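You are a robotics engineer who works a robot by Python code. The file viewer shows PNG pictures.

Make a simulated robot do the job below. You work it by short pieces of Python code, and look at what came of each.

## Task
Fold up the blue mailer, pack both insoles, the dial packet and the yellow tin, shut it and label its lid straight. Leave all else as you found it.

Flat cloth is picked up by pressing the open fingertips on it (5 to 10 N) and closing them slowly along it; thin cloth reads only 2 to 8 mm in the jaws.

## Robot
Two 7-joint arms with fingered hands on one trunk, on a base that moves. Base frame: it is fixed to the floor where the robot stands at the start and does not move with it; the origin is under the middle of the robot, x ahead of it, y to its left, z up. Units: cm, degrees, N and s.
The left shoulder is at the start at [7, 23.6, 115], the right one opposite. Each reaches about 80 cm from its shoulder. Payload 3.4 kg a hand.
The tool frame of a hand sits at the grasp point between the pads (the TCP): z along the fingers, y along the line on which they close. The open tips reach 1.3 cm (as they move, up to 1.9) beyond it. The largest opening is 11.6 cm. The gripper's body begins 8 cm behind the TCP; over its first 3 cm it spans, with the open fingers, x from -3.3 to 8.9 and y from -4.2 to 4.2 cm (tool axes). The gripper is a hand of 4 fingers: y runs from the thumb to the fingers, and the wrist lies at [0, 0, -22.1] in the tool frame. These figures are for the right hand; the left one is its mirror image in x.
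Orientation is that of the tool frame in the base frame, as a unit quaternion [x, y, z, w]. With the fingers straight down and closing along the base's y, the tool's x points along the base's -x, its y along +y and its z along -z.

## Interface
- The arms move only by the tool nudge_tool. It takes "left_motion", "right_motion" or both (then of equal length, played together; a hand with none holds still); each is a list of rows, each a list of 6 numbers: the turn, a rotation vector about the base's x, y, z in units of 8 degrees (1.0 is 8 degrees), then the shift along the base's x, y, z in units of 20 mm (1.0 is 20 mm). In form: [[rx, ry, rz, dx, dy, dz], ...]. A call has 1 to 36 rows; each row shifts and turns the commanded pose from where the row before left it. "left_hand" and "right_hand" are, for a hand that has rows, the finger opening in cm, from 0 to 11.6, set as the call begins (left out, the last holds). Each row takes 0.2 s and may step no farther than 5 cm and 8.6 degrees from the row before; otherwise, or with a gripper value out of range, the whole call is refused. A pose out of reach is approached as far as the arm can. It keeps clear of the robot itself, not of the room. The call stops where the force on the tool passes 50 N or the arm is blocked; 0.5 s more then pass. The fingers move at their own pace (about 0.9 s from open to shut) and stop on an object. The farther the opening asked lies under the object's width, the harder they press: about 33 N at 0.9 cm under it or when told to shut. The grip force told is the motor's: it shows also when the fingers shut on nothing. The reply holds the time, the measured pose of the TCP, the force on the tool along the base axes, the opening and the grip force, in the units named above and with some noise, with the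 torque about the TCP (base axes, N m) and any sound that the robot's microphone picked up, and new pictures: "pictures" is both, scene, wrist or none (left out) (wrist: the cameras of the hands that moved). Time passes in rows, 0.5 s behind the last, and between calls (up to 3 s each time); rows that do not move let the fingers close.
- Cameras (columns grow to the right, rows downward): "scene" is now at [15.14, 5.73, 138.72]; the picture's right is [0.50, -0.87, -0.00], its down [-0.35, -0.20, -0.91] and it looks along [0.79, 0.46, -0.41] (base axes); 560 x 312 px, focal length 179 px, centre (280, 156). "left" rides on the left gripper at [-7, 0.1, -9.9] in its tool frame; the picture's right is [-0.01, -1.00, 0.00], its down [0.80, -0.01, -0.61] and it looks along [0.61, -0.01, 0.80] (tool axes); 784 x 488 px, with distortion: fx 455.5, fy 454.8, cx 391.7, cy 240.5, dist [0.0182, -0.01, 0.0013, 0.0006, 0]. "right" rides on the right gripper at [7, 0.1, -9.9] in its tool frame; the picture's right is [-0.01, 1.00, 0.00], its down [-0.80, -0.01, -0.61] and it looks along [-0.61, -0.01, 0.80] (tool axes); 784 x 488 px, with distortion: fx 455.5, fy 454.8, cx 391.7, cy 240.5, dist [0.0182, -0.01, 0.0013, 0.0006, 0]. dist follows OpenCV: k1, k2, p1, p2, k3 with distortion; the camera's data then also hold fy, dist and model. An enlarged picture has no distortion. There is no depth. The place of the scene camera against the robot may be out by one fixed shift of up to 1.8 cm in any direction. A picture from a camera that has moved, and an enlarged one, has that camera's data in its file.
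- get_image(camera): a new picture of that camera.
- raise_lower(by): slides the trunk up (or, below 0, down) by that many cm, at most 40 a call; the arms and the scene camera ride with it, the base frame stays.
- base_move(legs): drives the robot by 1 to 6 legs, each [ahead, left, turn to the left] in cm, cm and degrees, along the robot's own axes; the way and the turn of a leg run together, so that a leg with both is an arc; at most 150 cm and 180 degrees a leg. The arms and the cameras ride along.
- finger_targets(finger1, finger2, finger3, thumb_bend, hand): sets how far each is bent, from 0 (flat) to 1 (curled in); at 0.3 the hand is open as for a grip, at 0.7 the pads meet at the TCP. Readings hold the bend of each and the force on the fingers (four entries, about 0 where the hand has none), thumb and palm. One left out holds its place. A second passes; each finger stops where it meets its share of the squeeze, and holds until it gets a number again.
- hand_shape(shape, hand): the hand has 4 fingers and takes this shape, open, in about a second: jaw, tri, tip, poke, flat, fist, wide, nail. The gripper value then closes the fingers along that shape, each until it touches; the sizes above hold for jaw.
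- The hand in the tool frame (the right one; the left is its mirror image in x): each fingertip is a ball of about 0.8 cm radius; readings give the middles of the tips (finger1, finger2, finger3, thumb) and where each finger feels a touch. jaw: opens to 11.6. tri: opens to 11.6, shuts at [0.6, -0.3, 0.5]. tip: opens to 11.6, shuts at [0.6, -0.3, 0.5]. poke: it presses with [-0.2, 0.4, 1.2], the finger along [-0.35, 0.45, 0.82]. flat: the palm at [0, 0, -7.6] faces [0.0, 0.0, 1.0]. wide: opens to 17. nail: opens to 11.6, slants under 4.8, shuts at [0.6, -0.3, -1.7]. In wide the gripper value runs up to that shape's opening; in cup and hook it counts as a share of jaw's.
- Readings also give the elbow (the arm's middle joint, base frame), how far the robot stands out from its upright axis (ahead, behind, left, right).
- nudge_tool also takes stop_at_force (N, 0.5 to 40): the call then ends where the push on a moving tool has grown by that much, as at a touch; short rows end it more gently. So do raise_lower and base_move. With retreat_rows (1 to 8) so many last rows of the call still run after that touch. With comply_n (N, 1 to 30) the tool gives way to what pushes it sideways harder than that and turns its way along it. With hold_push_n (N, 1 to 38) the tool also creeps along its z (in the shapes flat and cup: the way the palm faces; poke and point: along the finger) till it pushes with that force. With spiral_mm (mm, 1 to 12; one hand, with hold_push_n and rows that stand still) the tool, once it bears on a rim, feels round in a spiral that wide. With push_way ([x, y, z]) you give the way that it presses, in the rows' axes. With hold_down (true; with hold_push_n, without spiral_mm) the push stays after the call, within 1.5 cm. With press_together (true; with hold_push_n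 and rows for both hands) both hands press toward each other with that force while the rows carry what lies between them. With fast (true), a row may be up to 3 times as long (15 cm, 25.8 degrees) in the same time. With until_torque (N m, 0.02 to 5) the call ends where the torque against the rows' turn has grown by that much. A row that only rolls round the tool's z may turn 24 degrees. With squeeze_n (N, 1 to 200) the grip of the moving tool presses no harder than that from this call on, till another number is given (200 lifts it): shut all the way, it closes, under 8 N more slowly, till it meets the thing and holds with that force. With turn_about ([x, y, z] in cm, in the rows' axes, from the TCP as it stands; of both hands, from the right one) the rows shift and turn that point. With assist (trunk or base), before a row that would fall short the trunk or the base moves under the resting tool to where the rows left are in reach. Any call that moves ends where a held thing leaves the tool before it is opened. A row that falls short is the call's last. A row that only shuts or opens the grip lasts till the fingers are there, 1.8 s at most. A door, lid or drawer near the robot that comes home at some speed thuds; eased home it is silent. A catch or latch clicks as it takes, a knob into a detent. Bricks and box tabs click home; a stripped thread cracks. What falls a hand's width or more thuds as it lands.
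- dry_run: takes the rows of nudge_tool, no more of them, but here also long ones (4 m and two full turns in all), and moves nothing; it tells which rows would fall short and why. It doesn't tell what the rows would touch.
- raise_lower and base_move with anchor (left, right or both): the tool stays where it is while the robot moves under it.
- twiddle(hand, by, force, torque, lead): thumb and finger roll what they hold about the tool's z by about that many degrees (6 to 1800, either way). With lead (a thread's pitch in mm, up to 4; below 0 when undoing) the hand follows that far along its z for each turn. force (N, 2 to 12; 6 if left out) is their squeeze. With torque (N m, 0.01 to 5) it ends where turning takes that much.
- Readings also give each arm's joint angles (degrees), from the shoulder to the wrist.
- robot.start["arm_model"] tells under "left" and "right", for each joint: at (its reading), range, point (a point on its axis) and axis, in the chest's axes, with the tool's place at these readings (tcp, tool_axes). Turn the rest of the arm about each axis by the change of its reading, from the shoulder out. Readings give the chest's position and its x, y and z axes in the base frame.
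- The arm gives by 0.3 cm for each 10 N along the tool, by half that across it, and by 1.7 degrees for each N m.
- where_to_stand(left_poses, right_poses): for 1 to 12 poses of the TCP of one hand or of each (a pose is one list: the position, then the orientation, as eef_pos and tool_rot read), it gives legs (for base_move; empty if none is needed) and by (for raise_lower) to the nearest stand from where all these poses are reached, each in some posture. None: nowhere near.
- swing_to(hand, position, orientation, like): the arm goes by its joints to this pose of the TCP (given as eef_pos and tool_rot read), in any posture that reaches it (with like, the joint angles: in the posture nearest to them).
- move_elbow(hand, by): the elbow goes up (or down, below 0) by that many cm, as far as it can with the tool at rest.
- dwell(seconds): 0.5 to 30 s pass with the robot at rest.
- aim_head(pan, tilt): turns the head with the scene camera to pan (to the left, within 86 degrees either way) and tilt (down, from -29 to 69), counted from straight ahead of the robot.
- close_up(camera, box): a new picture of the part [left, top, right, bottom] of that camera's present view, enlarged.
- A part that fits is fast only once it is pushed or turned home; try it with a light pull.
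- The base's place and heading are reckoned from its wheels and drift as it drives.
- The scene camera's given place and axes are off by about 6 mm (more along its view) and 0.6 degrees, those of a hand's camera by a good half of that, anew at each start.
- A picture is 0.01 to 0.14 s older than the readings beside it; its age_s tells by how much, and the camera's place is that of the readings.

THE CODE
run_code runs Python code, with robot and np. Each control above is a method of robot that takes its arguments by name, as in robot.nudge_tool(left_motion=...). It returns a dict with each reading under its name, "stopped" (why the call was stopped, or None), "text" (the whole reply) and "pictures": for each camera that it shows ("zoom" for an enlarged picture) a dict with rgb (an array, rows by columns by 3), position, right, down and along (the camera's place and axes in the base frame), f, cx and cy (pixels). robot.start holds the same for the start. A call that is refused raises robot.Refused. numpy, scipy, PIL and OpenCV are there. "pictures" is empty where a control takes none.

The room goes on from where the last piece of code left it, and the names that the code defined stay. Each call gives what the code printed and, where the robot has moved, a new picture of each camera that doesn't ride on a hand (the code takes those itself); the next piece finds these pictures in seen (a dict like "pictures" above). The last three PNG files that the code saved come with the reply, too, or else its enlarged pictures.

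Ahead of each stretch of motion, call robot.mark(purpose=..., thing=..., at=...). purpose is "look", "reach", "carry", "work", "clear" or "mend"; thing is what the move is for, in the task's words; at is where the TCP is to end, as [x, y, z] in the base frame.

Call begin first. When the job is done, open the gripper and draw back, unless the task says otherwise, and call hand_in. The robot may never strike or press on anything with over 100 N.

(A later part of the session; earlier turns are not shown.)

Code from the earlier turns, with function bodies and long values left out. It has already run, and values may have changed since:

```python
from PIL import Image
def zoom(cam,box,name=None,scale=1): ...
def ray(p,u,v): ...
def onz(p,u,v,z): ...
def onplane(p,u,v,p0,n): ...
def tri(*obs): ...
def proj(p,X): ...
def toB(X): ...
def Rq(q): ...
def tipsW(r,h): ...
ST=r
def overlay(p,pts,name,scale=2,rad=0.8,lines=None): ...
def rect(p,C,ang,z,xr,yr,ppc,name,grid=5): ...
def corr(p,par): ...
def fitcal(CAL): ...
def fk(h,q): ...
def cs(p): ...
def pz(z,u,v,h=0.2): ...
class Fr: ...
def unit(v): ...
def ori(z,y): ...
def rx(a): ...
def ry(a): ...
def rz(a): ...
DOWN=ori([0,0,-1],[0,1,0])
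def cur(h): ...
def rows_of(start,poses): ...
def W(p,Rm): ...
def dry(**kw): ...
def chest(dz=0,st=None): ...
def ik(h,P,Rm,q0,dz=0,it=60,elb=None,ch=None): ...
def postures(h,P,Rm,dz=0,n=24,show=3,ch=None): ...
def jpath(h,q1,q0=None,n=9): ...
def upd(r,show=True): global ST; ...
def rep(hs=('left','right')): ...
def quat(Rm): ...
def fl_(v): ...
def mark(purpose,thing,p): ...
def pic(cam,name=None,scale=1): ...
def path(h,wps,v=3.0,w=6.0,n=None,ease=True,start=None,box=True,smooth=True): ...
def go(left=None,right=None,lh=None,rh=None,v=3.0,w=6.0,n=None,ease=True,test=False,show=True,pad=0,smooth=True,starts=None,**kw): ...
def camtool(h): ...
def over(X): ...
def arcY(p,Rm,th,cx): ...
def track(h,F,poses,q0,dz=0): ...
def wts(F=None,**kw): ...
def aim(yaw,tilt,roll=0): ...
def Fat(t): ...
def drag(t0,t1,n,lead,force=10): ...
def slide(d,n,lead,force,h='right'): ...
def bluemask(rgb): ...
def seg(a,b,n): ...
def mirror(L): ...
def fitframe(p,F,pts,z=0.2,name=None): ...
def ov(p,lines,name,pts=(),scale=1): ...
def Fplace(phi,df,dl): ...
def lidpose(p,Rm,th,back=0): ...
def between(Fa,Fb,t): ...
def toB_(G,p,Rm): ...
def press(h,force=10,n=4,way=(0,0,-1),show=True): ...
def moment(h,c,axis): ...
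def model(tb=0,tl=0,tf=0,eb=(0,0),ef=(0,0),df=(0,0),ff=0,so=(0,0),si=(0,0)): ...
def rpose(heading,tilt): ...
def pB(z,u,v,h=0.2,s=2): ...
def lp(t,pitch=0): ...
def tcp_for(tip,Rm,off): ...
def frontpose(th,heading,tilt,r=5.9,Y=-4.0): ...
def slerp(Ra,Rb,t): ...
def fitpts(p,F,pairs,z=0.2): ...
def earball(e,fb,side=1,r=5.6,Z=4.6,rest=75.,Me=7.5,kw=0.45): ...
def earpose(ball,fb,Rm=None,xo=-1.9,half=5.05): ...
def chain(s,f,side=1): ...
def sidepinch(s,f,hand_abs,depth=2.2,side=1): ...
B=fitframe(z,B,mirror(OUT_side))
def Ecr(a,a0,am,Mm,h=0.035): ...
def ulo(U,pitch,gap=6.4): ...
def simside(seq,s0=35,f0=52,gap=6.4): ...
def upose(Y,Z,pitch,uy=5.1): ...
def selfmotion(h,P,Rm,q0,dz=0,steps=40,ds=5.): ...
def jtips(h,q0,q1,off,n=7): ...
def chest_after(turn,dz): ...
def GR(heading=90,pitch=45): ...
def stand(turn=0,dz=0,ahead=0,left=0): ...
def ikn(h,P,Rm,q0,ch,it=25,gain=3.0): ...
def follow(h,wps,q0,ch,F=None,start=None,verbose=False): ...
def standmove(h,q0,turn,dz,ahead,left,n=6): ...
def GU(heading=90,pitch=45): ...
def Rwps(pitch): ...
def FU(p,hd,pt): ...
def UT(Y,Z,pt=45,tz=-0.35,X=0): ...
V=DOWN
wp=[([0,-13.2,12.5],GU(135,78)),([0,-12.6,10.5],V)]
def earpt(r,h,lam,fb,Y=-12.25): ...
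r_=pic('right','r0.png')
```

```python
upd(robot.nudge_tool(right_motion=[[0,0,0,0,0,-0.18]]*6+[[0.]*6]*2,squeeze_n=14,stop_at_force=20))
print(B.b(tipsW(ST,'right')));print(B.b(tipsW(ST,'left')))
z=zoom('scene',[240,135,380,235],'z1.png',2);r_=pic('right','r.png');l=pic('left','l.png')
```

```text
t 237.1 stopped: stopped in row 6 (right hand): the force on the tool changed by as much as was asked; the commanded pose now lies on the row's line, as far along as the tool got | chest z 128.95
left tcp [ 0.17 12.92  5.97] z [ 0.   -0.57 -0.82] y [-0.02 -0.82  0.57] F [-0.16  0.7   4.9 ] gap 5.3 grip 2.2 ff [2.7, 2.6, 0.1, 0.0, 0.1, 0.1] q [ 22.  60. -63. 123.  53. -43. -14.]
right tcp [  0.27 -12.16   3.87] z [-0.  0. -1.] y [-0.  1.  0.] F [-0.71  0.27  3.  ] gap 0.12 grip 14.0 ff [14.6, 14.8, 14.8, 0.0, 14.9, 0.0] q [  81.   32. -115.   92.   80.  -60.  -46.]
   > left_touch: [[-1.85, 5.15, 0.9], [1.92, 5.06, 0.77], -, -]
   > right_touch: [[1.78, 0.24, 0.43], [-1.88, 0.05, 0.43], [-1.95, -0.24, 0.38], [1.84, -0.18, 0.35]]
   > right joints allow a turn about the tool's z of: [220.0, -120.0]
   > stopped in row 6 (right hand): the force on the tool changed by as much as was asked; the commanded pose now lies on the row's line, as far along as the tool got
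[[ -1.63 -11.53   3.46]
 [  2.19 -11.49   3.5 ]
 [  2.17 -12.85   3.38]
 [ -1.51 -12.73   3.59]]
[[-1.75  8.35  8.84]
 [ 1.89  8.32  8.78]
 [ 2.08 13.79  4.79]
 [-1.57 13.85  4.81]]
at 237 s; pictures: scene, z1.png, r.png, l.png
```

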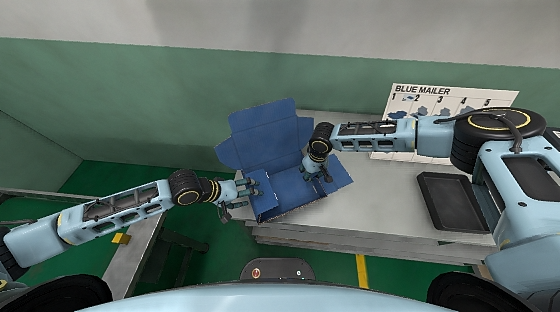

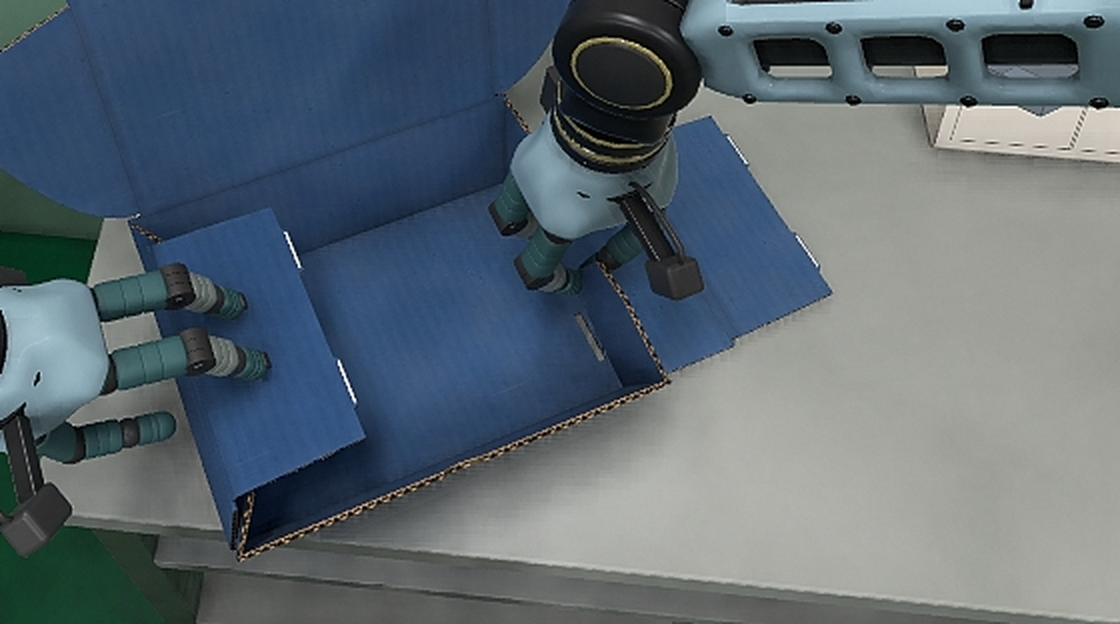

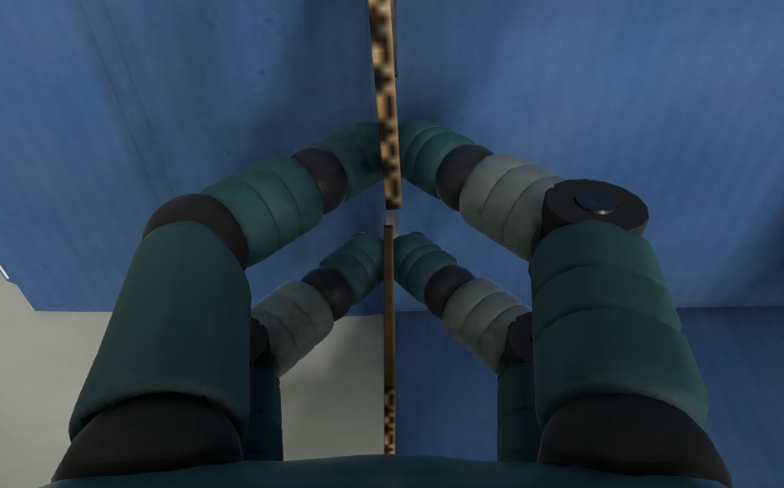

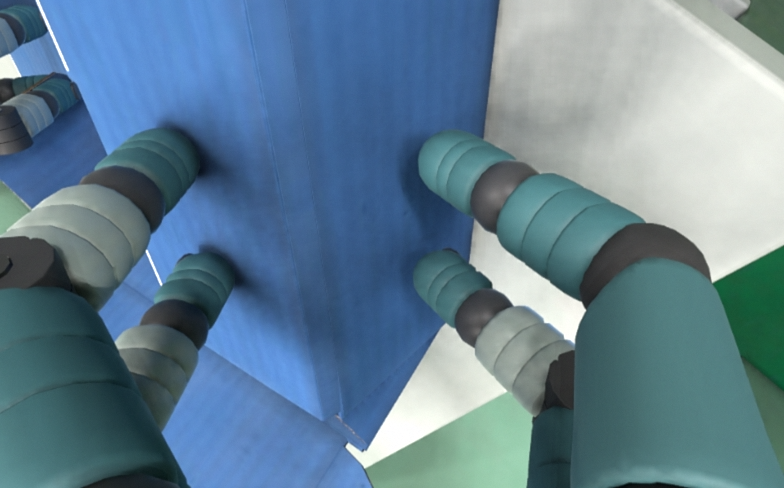

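```python
d=B.R@np.array([-0.15,0,-1.9])/2/6
upd(robot.nudge_tool(right_motion=[[0.]*6]*2+[[0,0,0]+fl_(d)]*6+[[0.]*6]*2,squeeze_n=6,stop_at_force=22))
print(B.b(tipsW(ST,'right')));print(B.b(tipsW(ST,'left')))
z=zoom('scene',[240,135,380,235],'z1.png',2);r_=pic('right','r.png');l=pic('left','l.png')
```

```text
t 239.2 stopped: None | chest z 128.88
left tcp [ 0.15 13.    5.8 ] z [-0.   -0.57 -0.82] y [-0.02 -0.82  0.57] F [-0.33  1.97  2.7 ] gap 4.9 grip 1.3 ff [2.8, 0.3, 0.1, 0.1, 0.0, 0.0] q [ 22.  60. -63. 122.  53. -44. -14.]
right tcp [  0.05 -12.23   2.2 ] z [ 0.  0. -1.] y [-0.  1.  0.] F [0.69 0.72 7.6 ] gap 0.0 grip 6.7 ff [6.5, 6.5, 6.5, 0.0, 6.5, 0.0] q [  78.   31. -116.   91.   78.  -59.  -46.]
   > left_touch: [[-1.9, 4.53, 0.88], -, -, -]
   > right_touch: [[1.81, 0.31, 0.35], [-1.72, 0.03, 0.51], [-1.91, -0.24, 0.43], [1.77, -0.04, 0.4]]
   > right joints allow a turn about the tool's z of: [220.0, -120.0]
[[ -1.79 -11.45   1.7 ]
 [  1.96 -11.66   1.74]
 [  1.88 -13.16   1.75]
 [ -1.79 -12.81   1.82]]
[[-1.84  8.7   8.23]
 [ 1.95  8.55  8.47]
 [ 2.06 13.87  4.62]
 [-1.59 13.93  4.65]]
at 240 s; pictures: scene, z1.png, r.png, l.png
```

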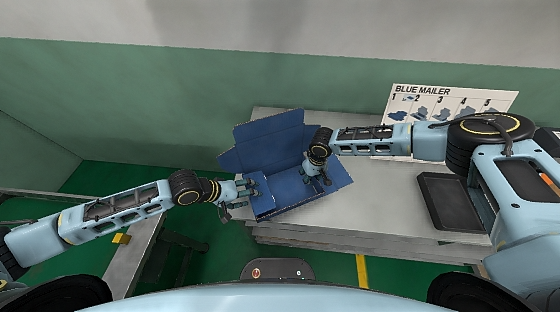

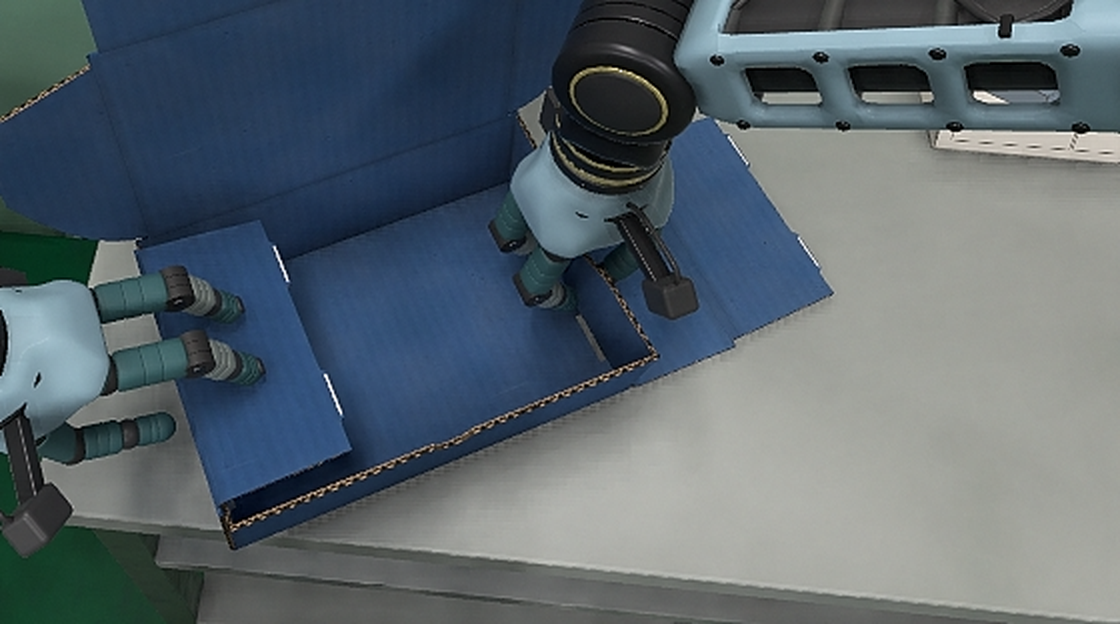

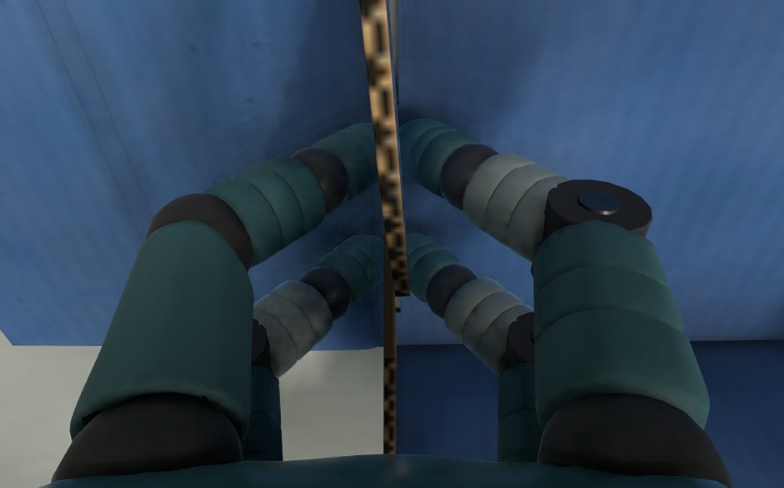

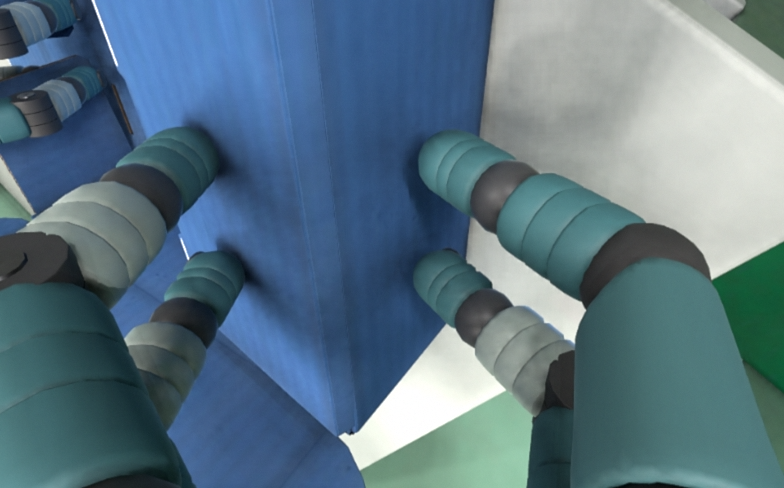

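```python
z=zoom('scene',[250,180,310,228]);
ov(cs(z),model(tb=88,tf=88,eb=(95,90),ef=(95,90),so=(95,0),si=(86,0)),'o.png',pts=list(tipsW(ST,'left')),scale=2)
Image.fromarray(z['rgb']).resize((1120,624),Image.LANCZOS).save('z1.png')
for a in [(8.7,6.8,57),(7.8,5.4,61),(7.2,4.4,71),(7.15,3.6,80),(7.1,3.2,88)]:
    p,Rm=upose(*a,uy=5.0);print(a,p.round(2),'Lo',(p+Rm@[0,-1.4,0.45]).round(2))
print(ST['left_fingertips'],ST['left_bend'])
```

```text
(8.7, 6.8, 57) [-0.   13.12  4.43] Lo [-0.   14.05  3.29]
(7.8, 5.4, 61) [-0.   12.38  3.34] Lo [-0.   13.38  2.27]
(7.2, 4.4, 71) [-0.   12.06  3.17] Lo [-0.   13.24  2.29]
(7.15, 3.6, 80) [-0.   12.15  3.15] Lo [-0.   13.45  2.46]
(7.1, 3.2, 88) [-0.   12.11  3.45] Lo [-0.   13.5   2.95]
[[-1.91, 4.95, 0.45], [1.88, 5.15, 0.34], [1.89, -1.42, 0.47], [-1.76, -1.39, 0.42]] [0.41, 0.41, 0.66, 0.66]
at 240 s; pictures: o.png, z1.png
```

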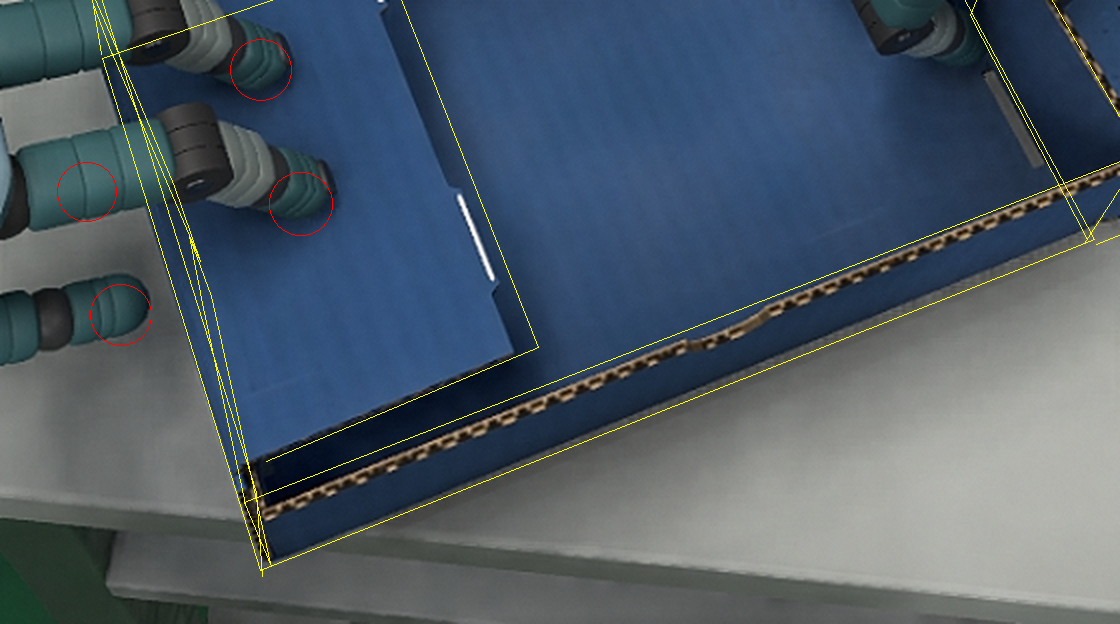

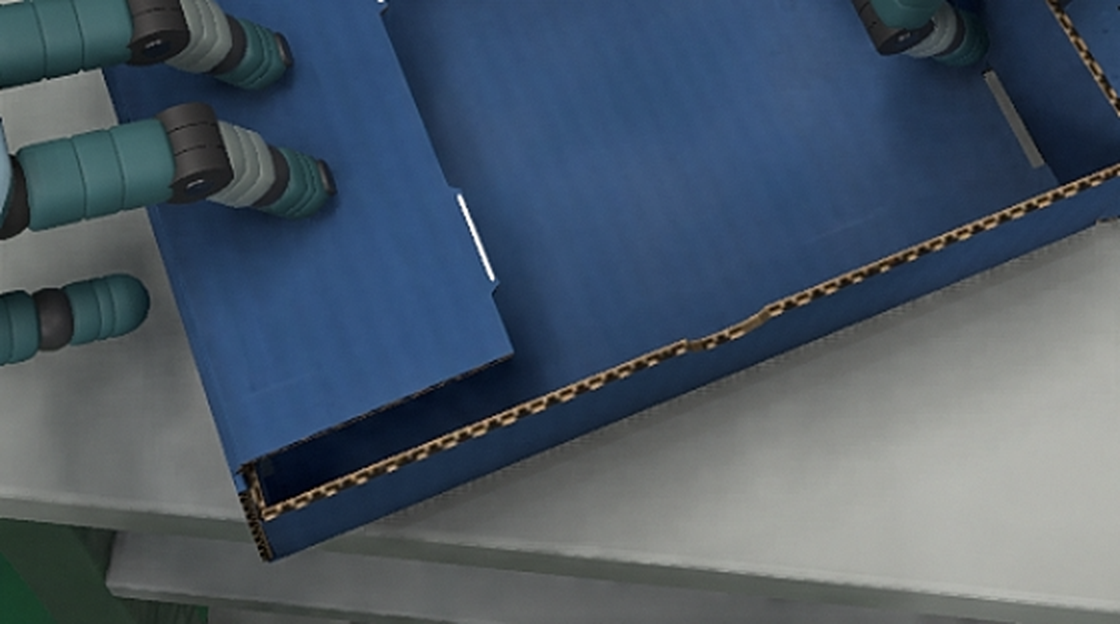

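```python
def up2(*a,X=0.15): 
    p,Rm=upose(*a,uy=5.0);return p+[X,0,0],Rm
wp=[up2(8.6,6.8,57),up2(7.95,5.5,62),up2(7.5,4.5,71),up2(7.35,3.9,80),up2(7.25,3.6,88)]
print(dry(left=path('left',wp,0.6,3))['text'])
mark('work','blue mailer',wp[-1][0])
go(left=wp,v=0.55,w=3.2,stop_at_force=10,pad=2)
print(B.b(tipsW(ST,'left')))
z=zoom('scene',[240,150,340,235],'z1.png',2);l=pic('left','l.png')
```

```text
every row is in reach
left fingertips at the last pose, as now bent (base frame): [[30.6, 96.4, 85.7], [33.5, 99.0, 85.7], [29.0, 103.7, 85.4], [26.3, 101.1, 85.4]]
t 243.5 stopped: None | chest z 128.88
left tcp [ 0.12 12.14  3.75] z [ 0.   -0.04 -1.  ] y [ 0.   -1.    0.04] F [0.07 0.21 1.9 ] gap 4.8 grip 0.0 ff [1.4, 0.1, 0.0, 0.0, 0.0, 0.0] q [ 36.  36. -71. 111.  45. -88.  -1.]
right tcp [ -0.01 -12.36   2.13] z [ 0.    0.01 -1.  ] y [-0.    1.    0.01] F [0.28 0.01 5.4 ] gap 0.0 grip 5.7 ff [6.1, 5.9, 6.0, 0.0, 6.2, 0.1] q [  78.   31. -116.   91.   78.  -59.  -46.]
   > left_touch: [[-1.79, 4.44, 0.83], -, -, -]
   > right_touch: [[1.84, 0.3, 0.41], [-1.89, 0.14, 0.52], [-1.91, -0.13, 0.37], [1.78, -0.01, 0.4]]
   > left joints allow a turn about the tool's z of: [190.0, -220.0]
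[[-1.74  7.22  3.46]
 [ 2.    7.15  3.5 ]
 [ 2.01 13.55  3.24]
 [-1.64 13.51  3.28]]
at 244 s; pictures: scene, z1.png, l.png
```

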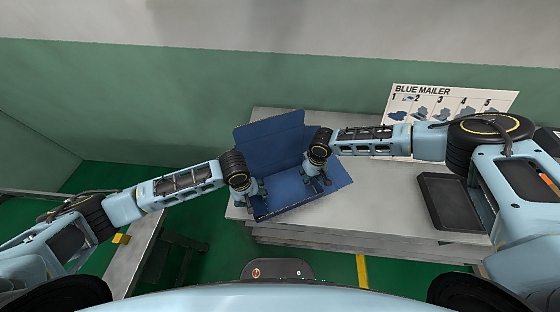

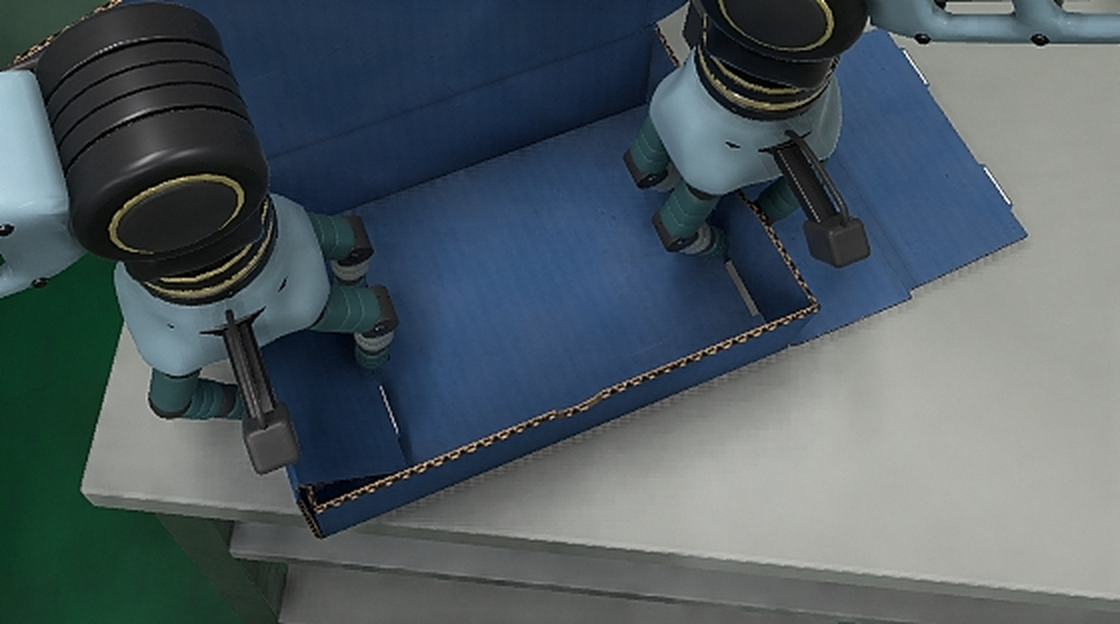

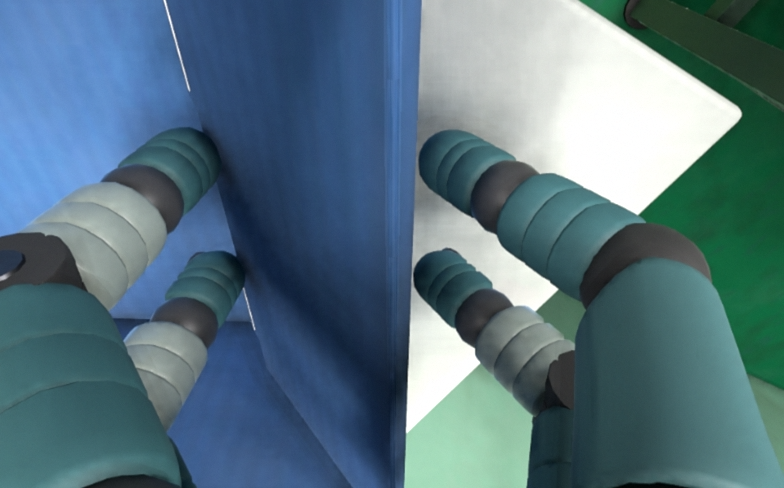

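```python
mark('work','blue mailer',B.b(cur('left')[0]))
upd(robot.finger_targets(finger1=0.71,finger2=0.71,hand='left'))
print(B.b(tipsW(ST,'left')))
z=zoom('scene',[240,150,340,235],'z1.png',2);l=pic('left','l.png')
```

```text
t 245.0 stopped: None | chest z 129.01
left tcp [ 0.22 12.26  3.71] z [ 0.   -0.03 -1.  ] y [ 0.   -1.    0.03] F [ 0.36 -3.39  0.2 ] gap 3.41 grip 1.1 ff [1.3, 0.8, 0.0, 0.0, 0.0, 0.1] q [ 36.  36. -71. 111.  45. -88.  -1.]
right tcp [  0.01 -12.39   2.09] z [ 0.    0.01 -1.  ] y [-0.    1.    0.01] F [0.49 0.36 5.1 ] gap 0.0 grip 6.2 ff [6.0, 5.9, 5.8, 0.0, 6.0, 0.0] q [  78.   31. -116.   91.   78.  -58.  -46.]
   > left_touch: [[-1.87, 2.89, 0.76], [1.75, 2.85, 0.9], -, -]
   > right_touch: [[1.8, 0.3, 0.37], [-1.85, -0.1, 0.47], [-1.88, -0.34, 0.45], [1.71, 0.01, 0.37]]
[[-1.63  8.77  3.3 ]
 [ 2.1   8.69  3.26]
 [ 2.11 13.67  3.2 ]
 [-1.54 13.64  3.24]]
at 245 s; pictures: scene, z1.png, l.png
```

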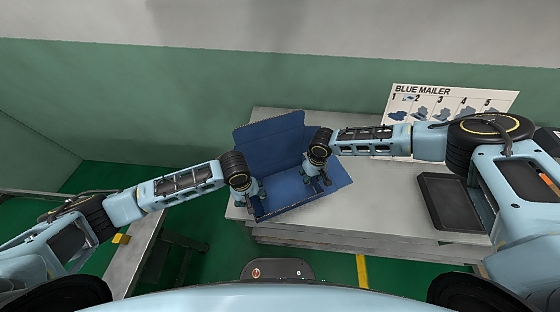

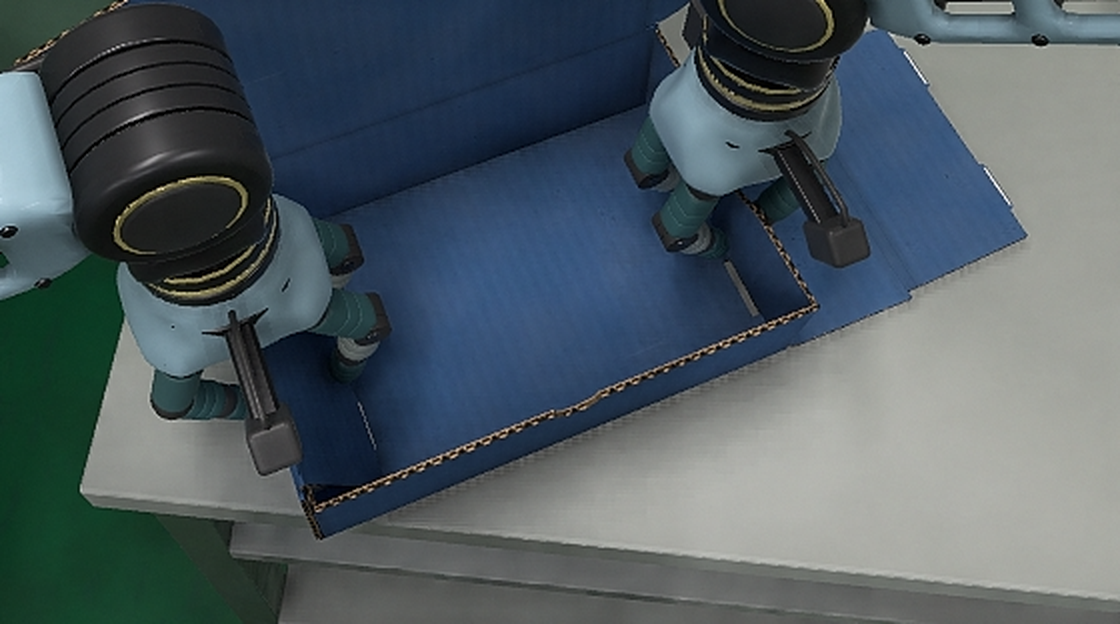

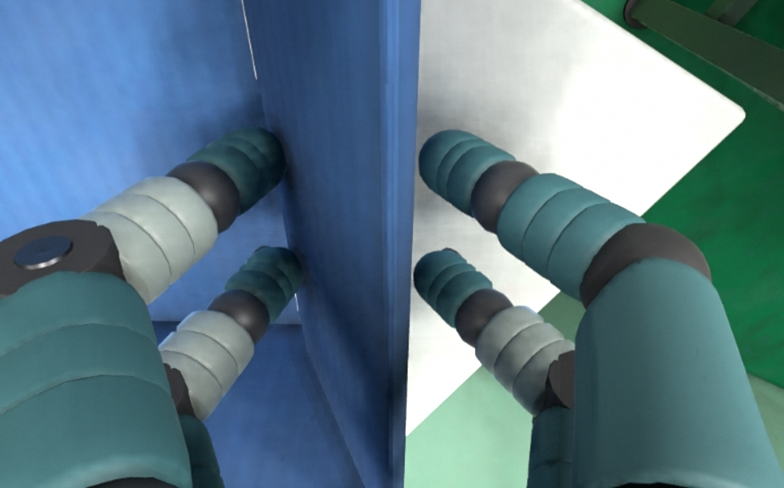

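```python
r=robot.get_image(camera='left');print(r['text'][:1500])
Image.fromarray(r['pictures']['left']['rgb']).save('l.png')
```

```text
taken
at 245 s; pictures: l.png
```

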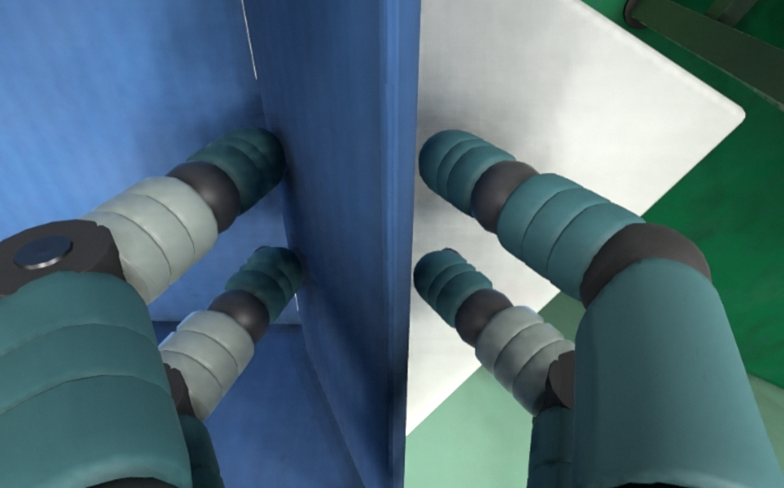

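```python
upd(robot.nudge_tool(left_motion=[[0.]*6]*6,left_hand=0,squeeze_n=28))
print(B.b(tipsW(ST,'left')))
z=zoom('scene',[240,150,340,235],'z1.png',2);l=pic('left','l.png')
```

```text
t 247.0 stopped: None | chest z 129.02
left tcp [ 0.11 12.29  3.74] z [ 0.01 -0.03 -1.  ] y [ 0.   -1.    0.03] F [-0.81  1.61  0.1 ] gap 1.38 grip 28.2 ff [17.6, 18.0, 20.4, 0.0, 16.4, 0.0] q [ 36.  36. -71. 111.  45. -88.  -1.]
right tcp [  0.02 -12.35   2.01] z [ 0.  0. -1.] y [-0.  1.  0.] F [ 0.07 -0.07  5.1 ] gap 0.03 grip 5.5 ff [6.1, 5.9, 6.2, 0.1, 6.6, 0.0] q [  78.   31. -116.   91.   78.  -58.  -46.]
   > left_touch: [[-1.92, 1.57, 0.16], [1.9, 1.49, 0.24], [1.9, 0.6, -0.13], [-1.97, 0.68, -0.04]]
   > right_touch: [[1.85, 0.31, 0.37], [-1.77, 0.1, 0.51], [-1.95, -0.36, 0.36], [1.92, -0.01, 0.44]]
   > left joints allow a turn about the tool's z of: [190.0, -220.0]
[[-1.8  10.26  3.5 ]
 [ 2.01 10.38  3.49]
 [ 2.01 12.16  3.86]
 [-1.85 12.21  3.94]]
at 247 s; pictures: scene, z1.png, l.png
```

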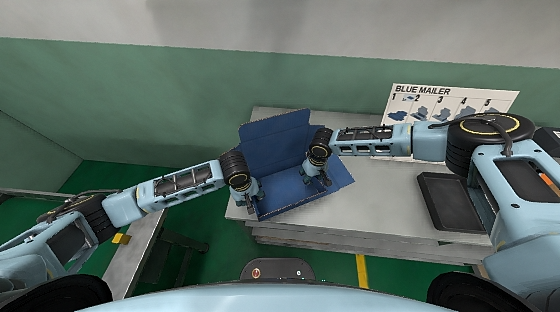

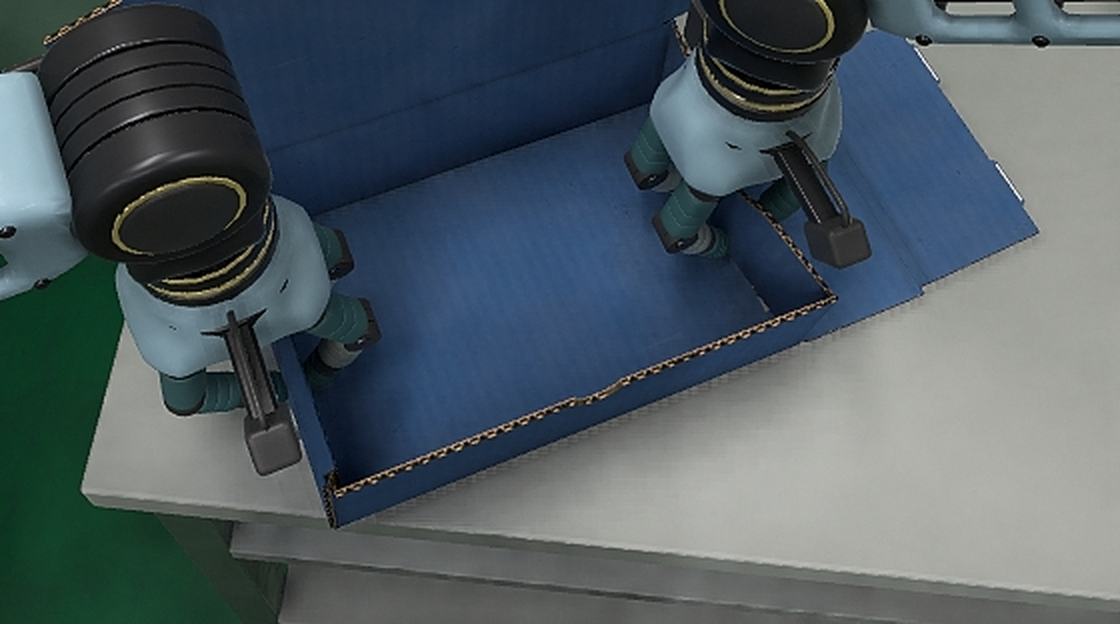

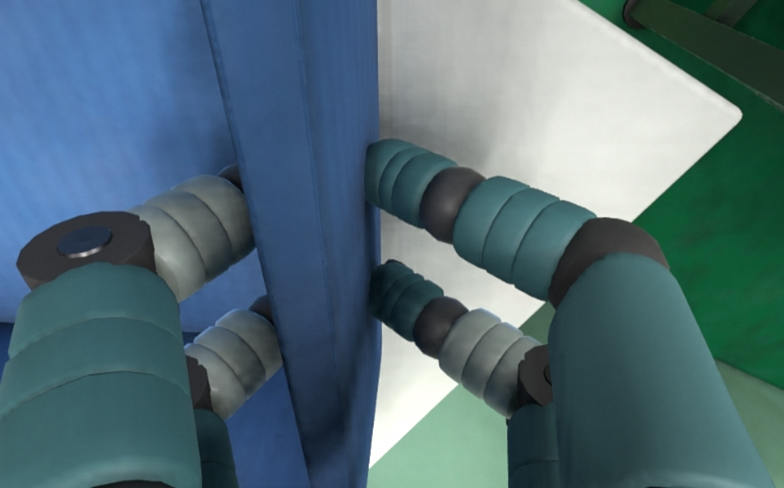

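```python
print(ST['text'])
z=zoom('scene',[240,150,350,235]);zc=cs(z)
pts=[[x,-27.6] for x in (-6.5,-1,0,1,6.5)]+[[-7.45,y] for y in (-22,-24,-26)]+[[-8.1,y] for y in (-14,-16,-18)]+[[-8.1,y,0.1] for y in (-10,-5,0,5,10)]
G=fitframe(zc,B,pts)
Bold=B;B=G
ov(zc,model(tb=88,tf=86,eb=(95,98),ef=(95,98),so=(97,0),si=(180,0)),'o.png',pts=list(tipsW(ST,'left')),scale=2)
z2=zoom('scene',[255,195,295,227],'z2.png',2)
print(B.b(tipsW(ST,'left')),B.b(tipsW(ST,'right')))
```

```text
clock: 247.0
left_eef_pos: [28.58, 101.36, 85.94]
left_tool_rot: [0.927, 0.374, 0.009, 0.014]
left_force: [-1.7, 0.6, 0.1]
left_mean force: [-0.36, 0.64, 0.28]
left_wrist_torque: [0.05, -0.02, 0.09]
left_finger_gap: 1.38
left_grasp_force: 28.2
left_shape: jaw
left_bend: [0.62, 0.63, 0.75, 0.82]
left_finger forces: [17.6, 18.0, 20.4, 0.0, 16.4, 0.0]
left_fingertips: [[-1.91, 2.02, 0.29], [1.9, 1.91, 0.32], [1.9, 0.14, -0.1], [-1.95, 0.08, -0.21]]
left_touch: [[-1.92, 1.57, 0.16], [1.9, 1.49, 0.24], [1.9, 0.6, -0.13], [-1.97, 0.68, -0.04]]
left_joint angles: [35.7, 35.8, -70.7, 110.9, 44.7, -87.9, -1.2]
left_elbow: [5.12, 121.63, 110.3]
right_eef_pos: [45.56, 83.51, 84.21]
right_tool_rot: [-0.373, 0.928, 0.002, 0.0]
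right_force: [0.1, 0.0, 5.1]
right_mean force: [0.27, -0.25, 4.16]
right_wrist_torque: [0.02, -0.03, 0.02]
right_finger_gap: 0.03
right_grasp_force: 5.5
right_shape: wide
right_bend: [0.7, 0.71, 0.7, 0.72]
right_finger forces: [6.1, 5.9, 6.2, 0.1, 6.6, 0.0]
right_fingertips: [[1.85, 0.89, 0.43], [-1.94, 0.6, 0.41], [-1.91, -0.77, 0.49], [1.84, -0.58, 0.38]]
right_touch: [[1.85, 0.31, 0.37], [-1.77, 0.1, 0.51], [-1.95, -0.36, 0.36], [1.92, -0.01, 0.44]]
right_joint angles: [78.2, 31.2, -115.8, 90.6, 77.9, -58.5, -46.2]
right_elbow: [41.43, 57.74, 122.51]
left joints allow a turn about the tool's z of: [190.0, -220.0]
trunk travel left (down, up): [-79.6, 14.4]
robot x, y, heading: [-0.86, 78.76, 22.5]
stands out: [49.2, 26.3, 44.2, 43.0]
chest position: [-0.49, 79.06, 129.02]
chest axes: [[0.9238, 0.3828, -0.0021], [-0.3828, 0.9238, -0.0003], [0.0018, 0.0011, 1.0]]
head pan, tilt: [-0.1, 56.1]
shift [ 0.52 -0.97 -0.  ] median px 0.19 | in B0 [-8.37 11.62  0.  ] 36.56
[[-2.32 11.22  3.5 ]
 [ 1.49 11.34  3.49]
 [ 1.48 13.13  3.86]
 [-2.37 13.18  3.94]] [[ -2.35 -10.49   1.58]
 [  1.44 -10.78   1.61]
 [  1.41 -12.15   1.52]
 [ -2.34 -11.96   1.63]]
at 247 s; pictures: o.png, z2.png
```

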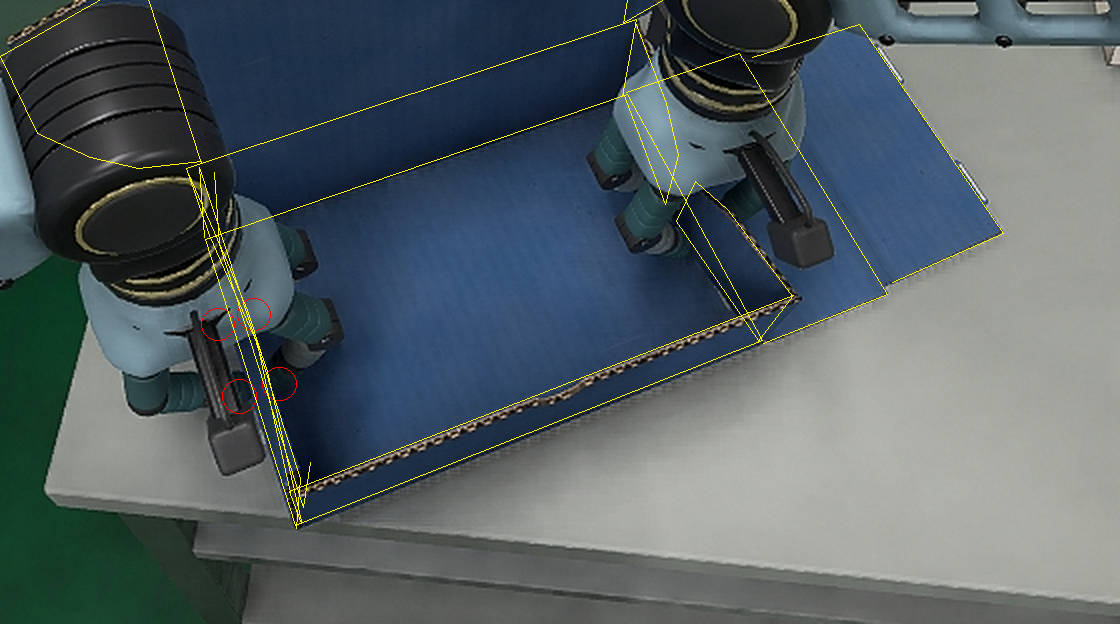

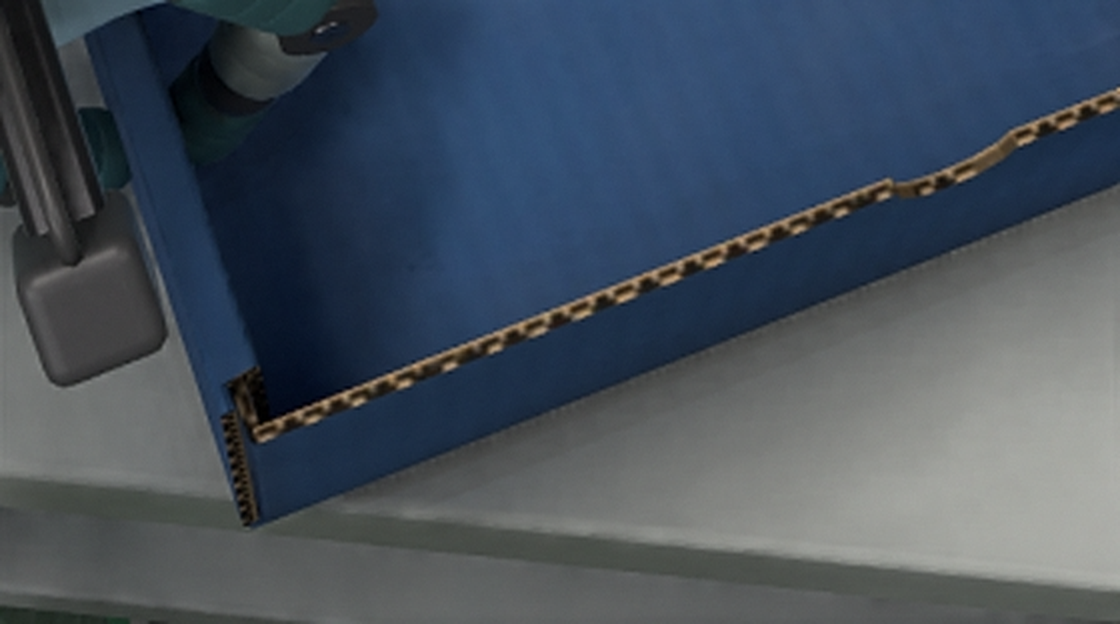

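```python
mark('work','blue mailer',B.b(cur('left')[0])-[0,0,1])
upd(robot.nudge_tool(left_motion=[[0,0,0,0,0,-0.12]]*6+[[0.]*6]*2,stop_at_force=26))
print(B.b(tipsW(ST,'left')))
z2=zoom('scene',[255,195,295,227],'z2.png',2);l=pic('left','l.png')
```

```text
t 248.9 stopped: None | chest z 129.07
left tcp [-0.43 13.26  2.79] z [ 0.01 -0.03 -1.  ] y [ 0.   -1.    0.03] F [-0.35  3.1  14.1 ] gap 1.36 grip 27.8 ff [18.9, 18.6, 22.5, 0.1, 17.7, 0.0] q [ 35.  36. -71. 110.  44. -87.  -2.]
right tcp [ -0.52 -11.38   1.98] z [ 0.  0. -1.] y [-0.  1.  0.] F [ 1.28 -0.54  2.8 ] gap 0.02 grip 5.5 ff [6.0, 6.1, 6.5, 0.0, 6.5, 0.0] q [  78.   31. -116.   90.   78.  -58.  -46.]
   > left_touch: [[-1.92, 1.42, 0.24], [1.86, 1.38, 0.23], [1.83, 0.5, -0.08], [-1.96, 0.53, -0.16]]
   > right_touch: [[1.79, 0.34, 0.35], [-1.86, 0.12, 0.43], [-1.95, -0.1, 0.4], [1.96, 0.04, 0.41]]
   > left joints allow a turn about the tool's z of: [190.0, -220.0]
[[-2.31 11.34  2.61]
 [ 1.48 11.35  2.55]
 [ 1.46 13.24  2.91]
 [-2.34 13.28  2.93]]
at 249 s; pictures: scene, z2.png, l.png
```

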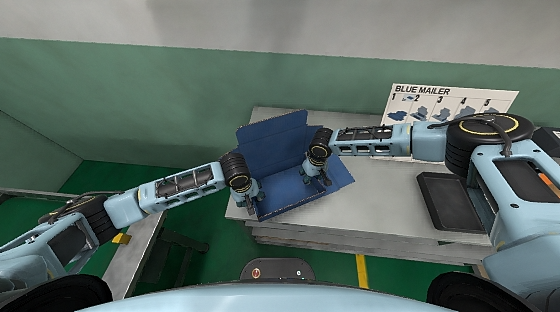

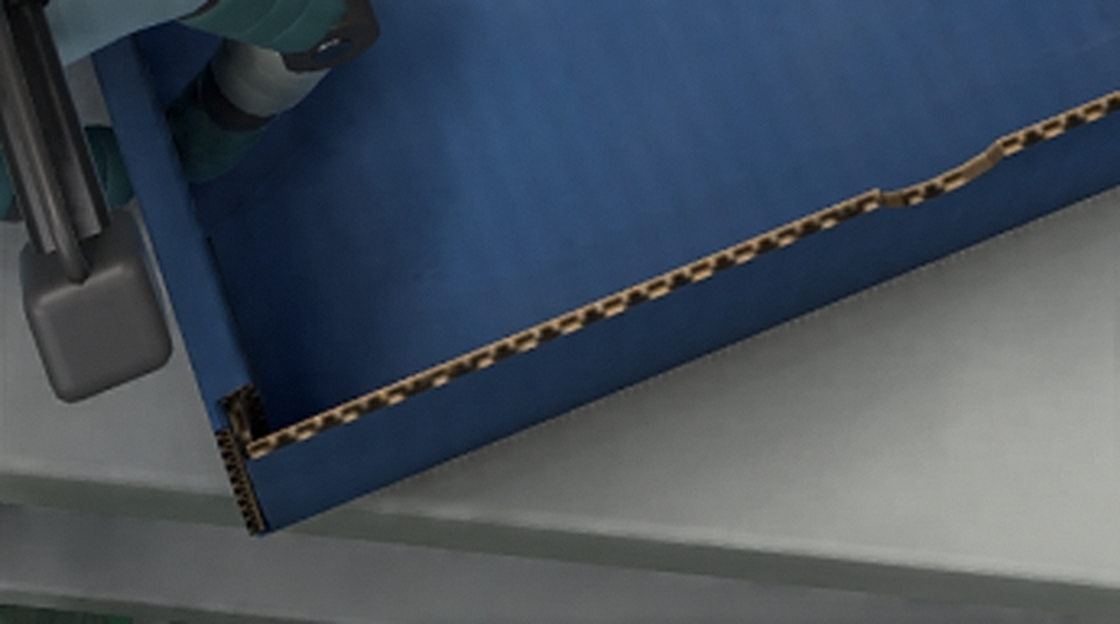

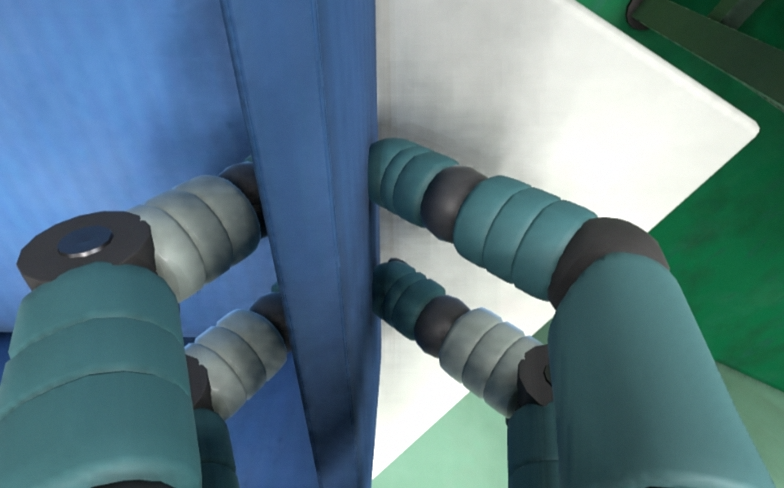

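```python
l0=l
upd(robot.nudge_tool(left_motion=[[0,0,0,0,0,-0.1]]*5+[[0.]*6]*2,stop_at_force=24))
print(B.b(tipsW(ST,'left')))
z2=zoom('scene',[255,195,295,227],'z2.png',2);l=pic('left','l.png')
```

```text
t 250.7 stopped: None | chest z 129.08
left tcp [-0.38 13.24  2.69] z [ 0.01 -0.04 -1.  ] y [ 0.   -1.    0.04] F [-2.51  8.08 35.2 ] gap 1.53 grip 27.7 ff [22.3, 22.9, 28.9, 0.0, 24.6, 0.0] q [ 35.  36. -71. 109.  44. -86.  -2.]
right tcp [ -0.57 -11.3    1.86] z [ 0. -0. -1.] y [-0.  1. -0.] F [ 2.63 -0.44  1.4 ] gap 0.0 grip 6.3 ff [6.3, 6.0, 6.4, 0.1, 6.8, 0.0] q [  78.   31. -116.   90.   78.  -58.  -47.]
   > left_touch: [[-1.86, 1.41, 0.28], [1.95, 1.38, 0.29], [1.95, 0.48, -0.22], [-1.9, 0.45, -0.14]]
   > right_touch: [[1.84, 0.34, 0.4], [-1.76, 0.09, 0.38], [-1.95, -0.23, 0.42], [1.95, -0.05, 0.41]]
   > left joints allow a turn about the tool's z of: [190.0, -220.0]
[[-2.26 11.32  2.52]
 [ 1.5  11.3   2.57]
 [ 1.61 13.11  2.88]
 [-2.27 13.16  2.9 ]]
at 251 s; pictures: scene, z2.png, l.png
```

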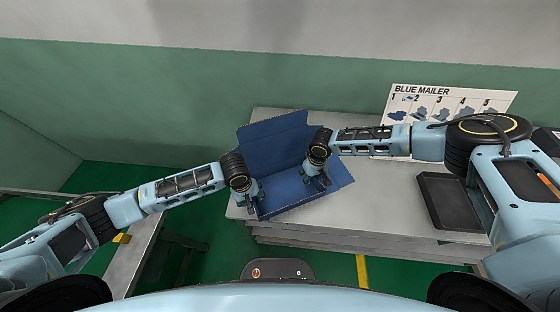

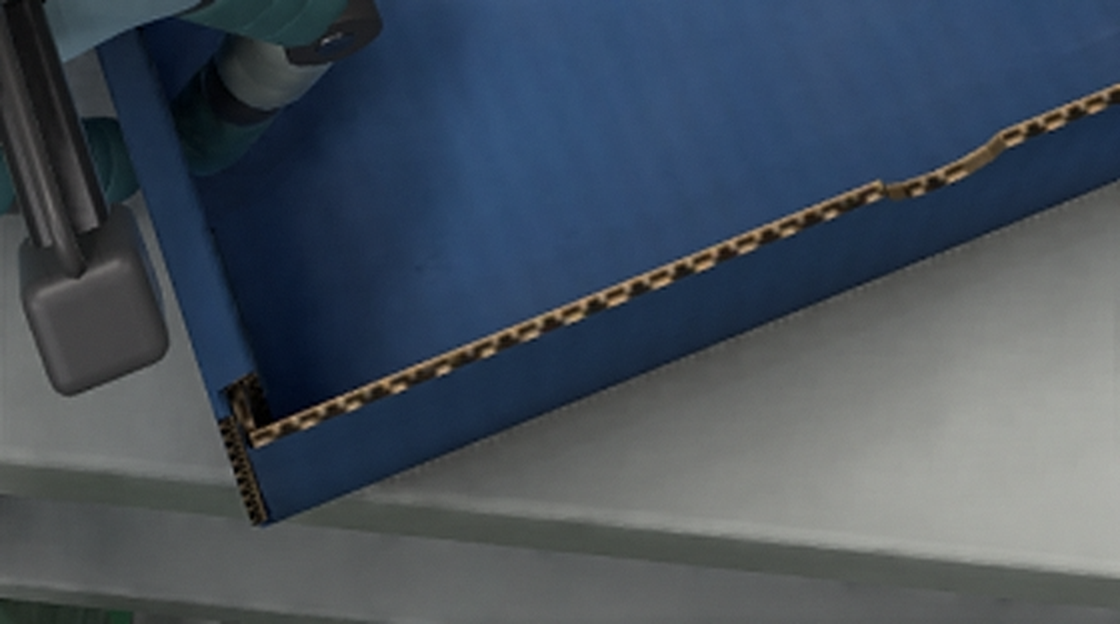

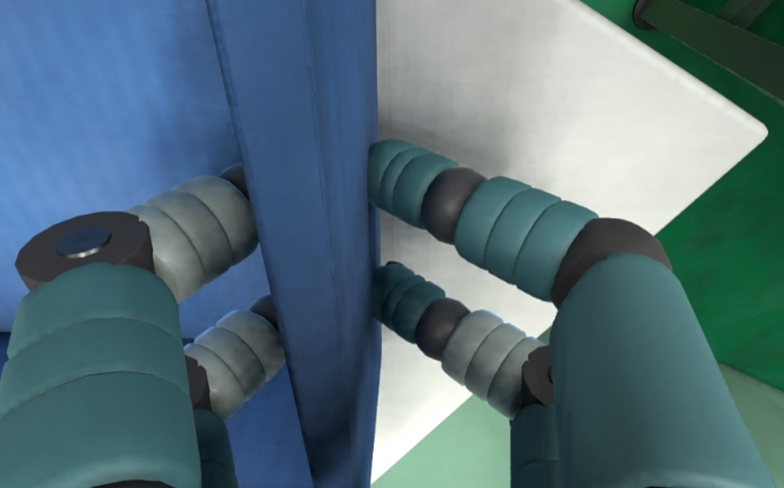

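```python
zl=zoom('left',[130,0,480,488],'zl0.png')
L=[[[x,12.7,0.0] for x in np.linspace(-8,8,9)]]+[[[x,y,zz] for x in np.linspace(-8,7.5,9)] for y,zz in ((12.7,7.5),(12.55,7.65),(11.95,7.65),(11.8,7.5))]
l=pic('left');ov(l,L,'l.png',pts=list(tipsW(ST,'left')))
z=zoom('scene',[240,150,350,235]);zc=cs(z)
G=fitframe(zc,B,pts)
ov(zc,model(tb=88,tf=86,eb=(95,98),ef=(95,98),so=(92,0),si=(180,0)),'o.png',pts=list(tipsW(ST,'left')),scale=2)
```

```text
shift [-0.16 -0.1   0.42] median px 0.29 | in B0 [-8.44 11.45  0.  ] 36.98
at 251 s; pictures: zl0.png, l.png, o.png
```

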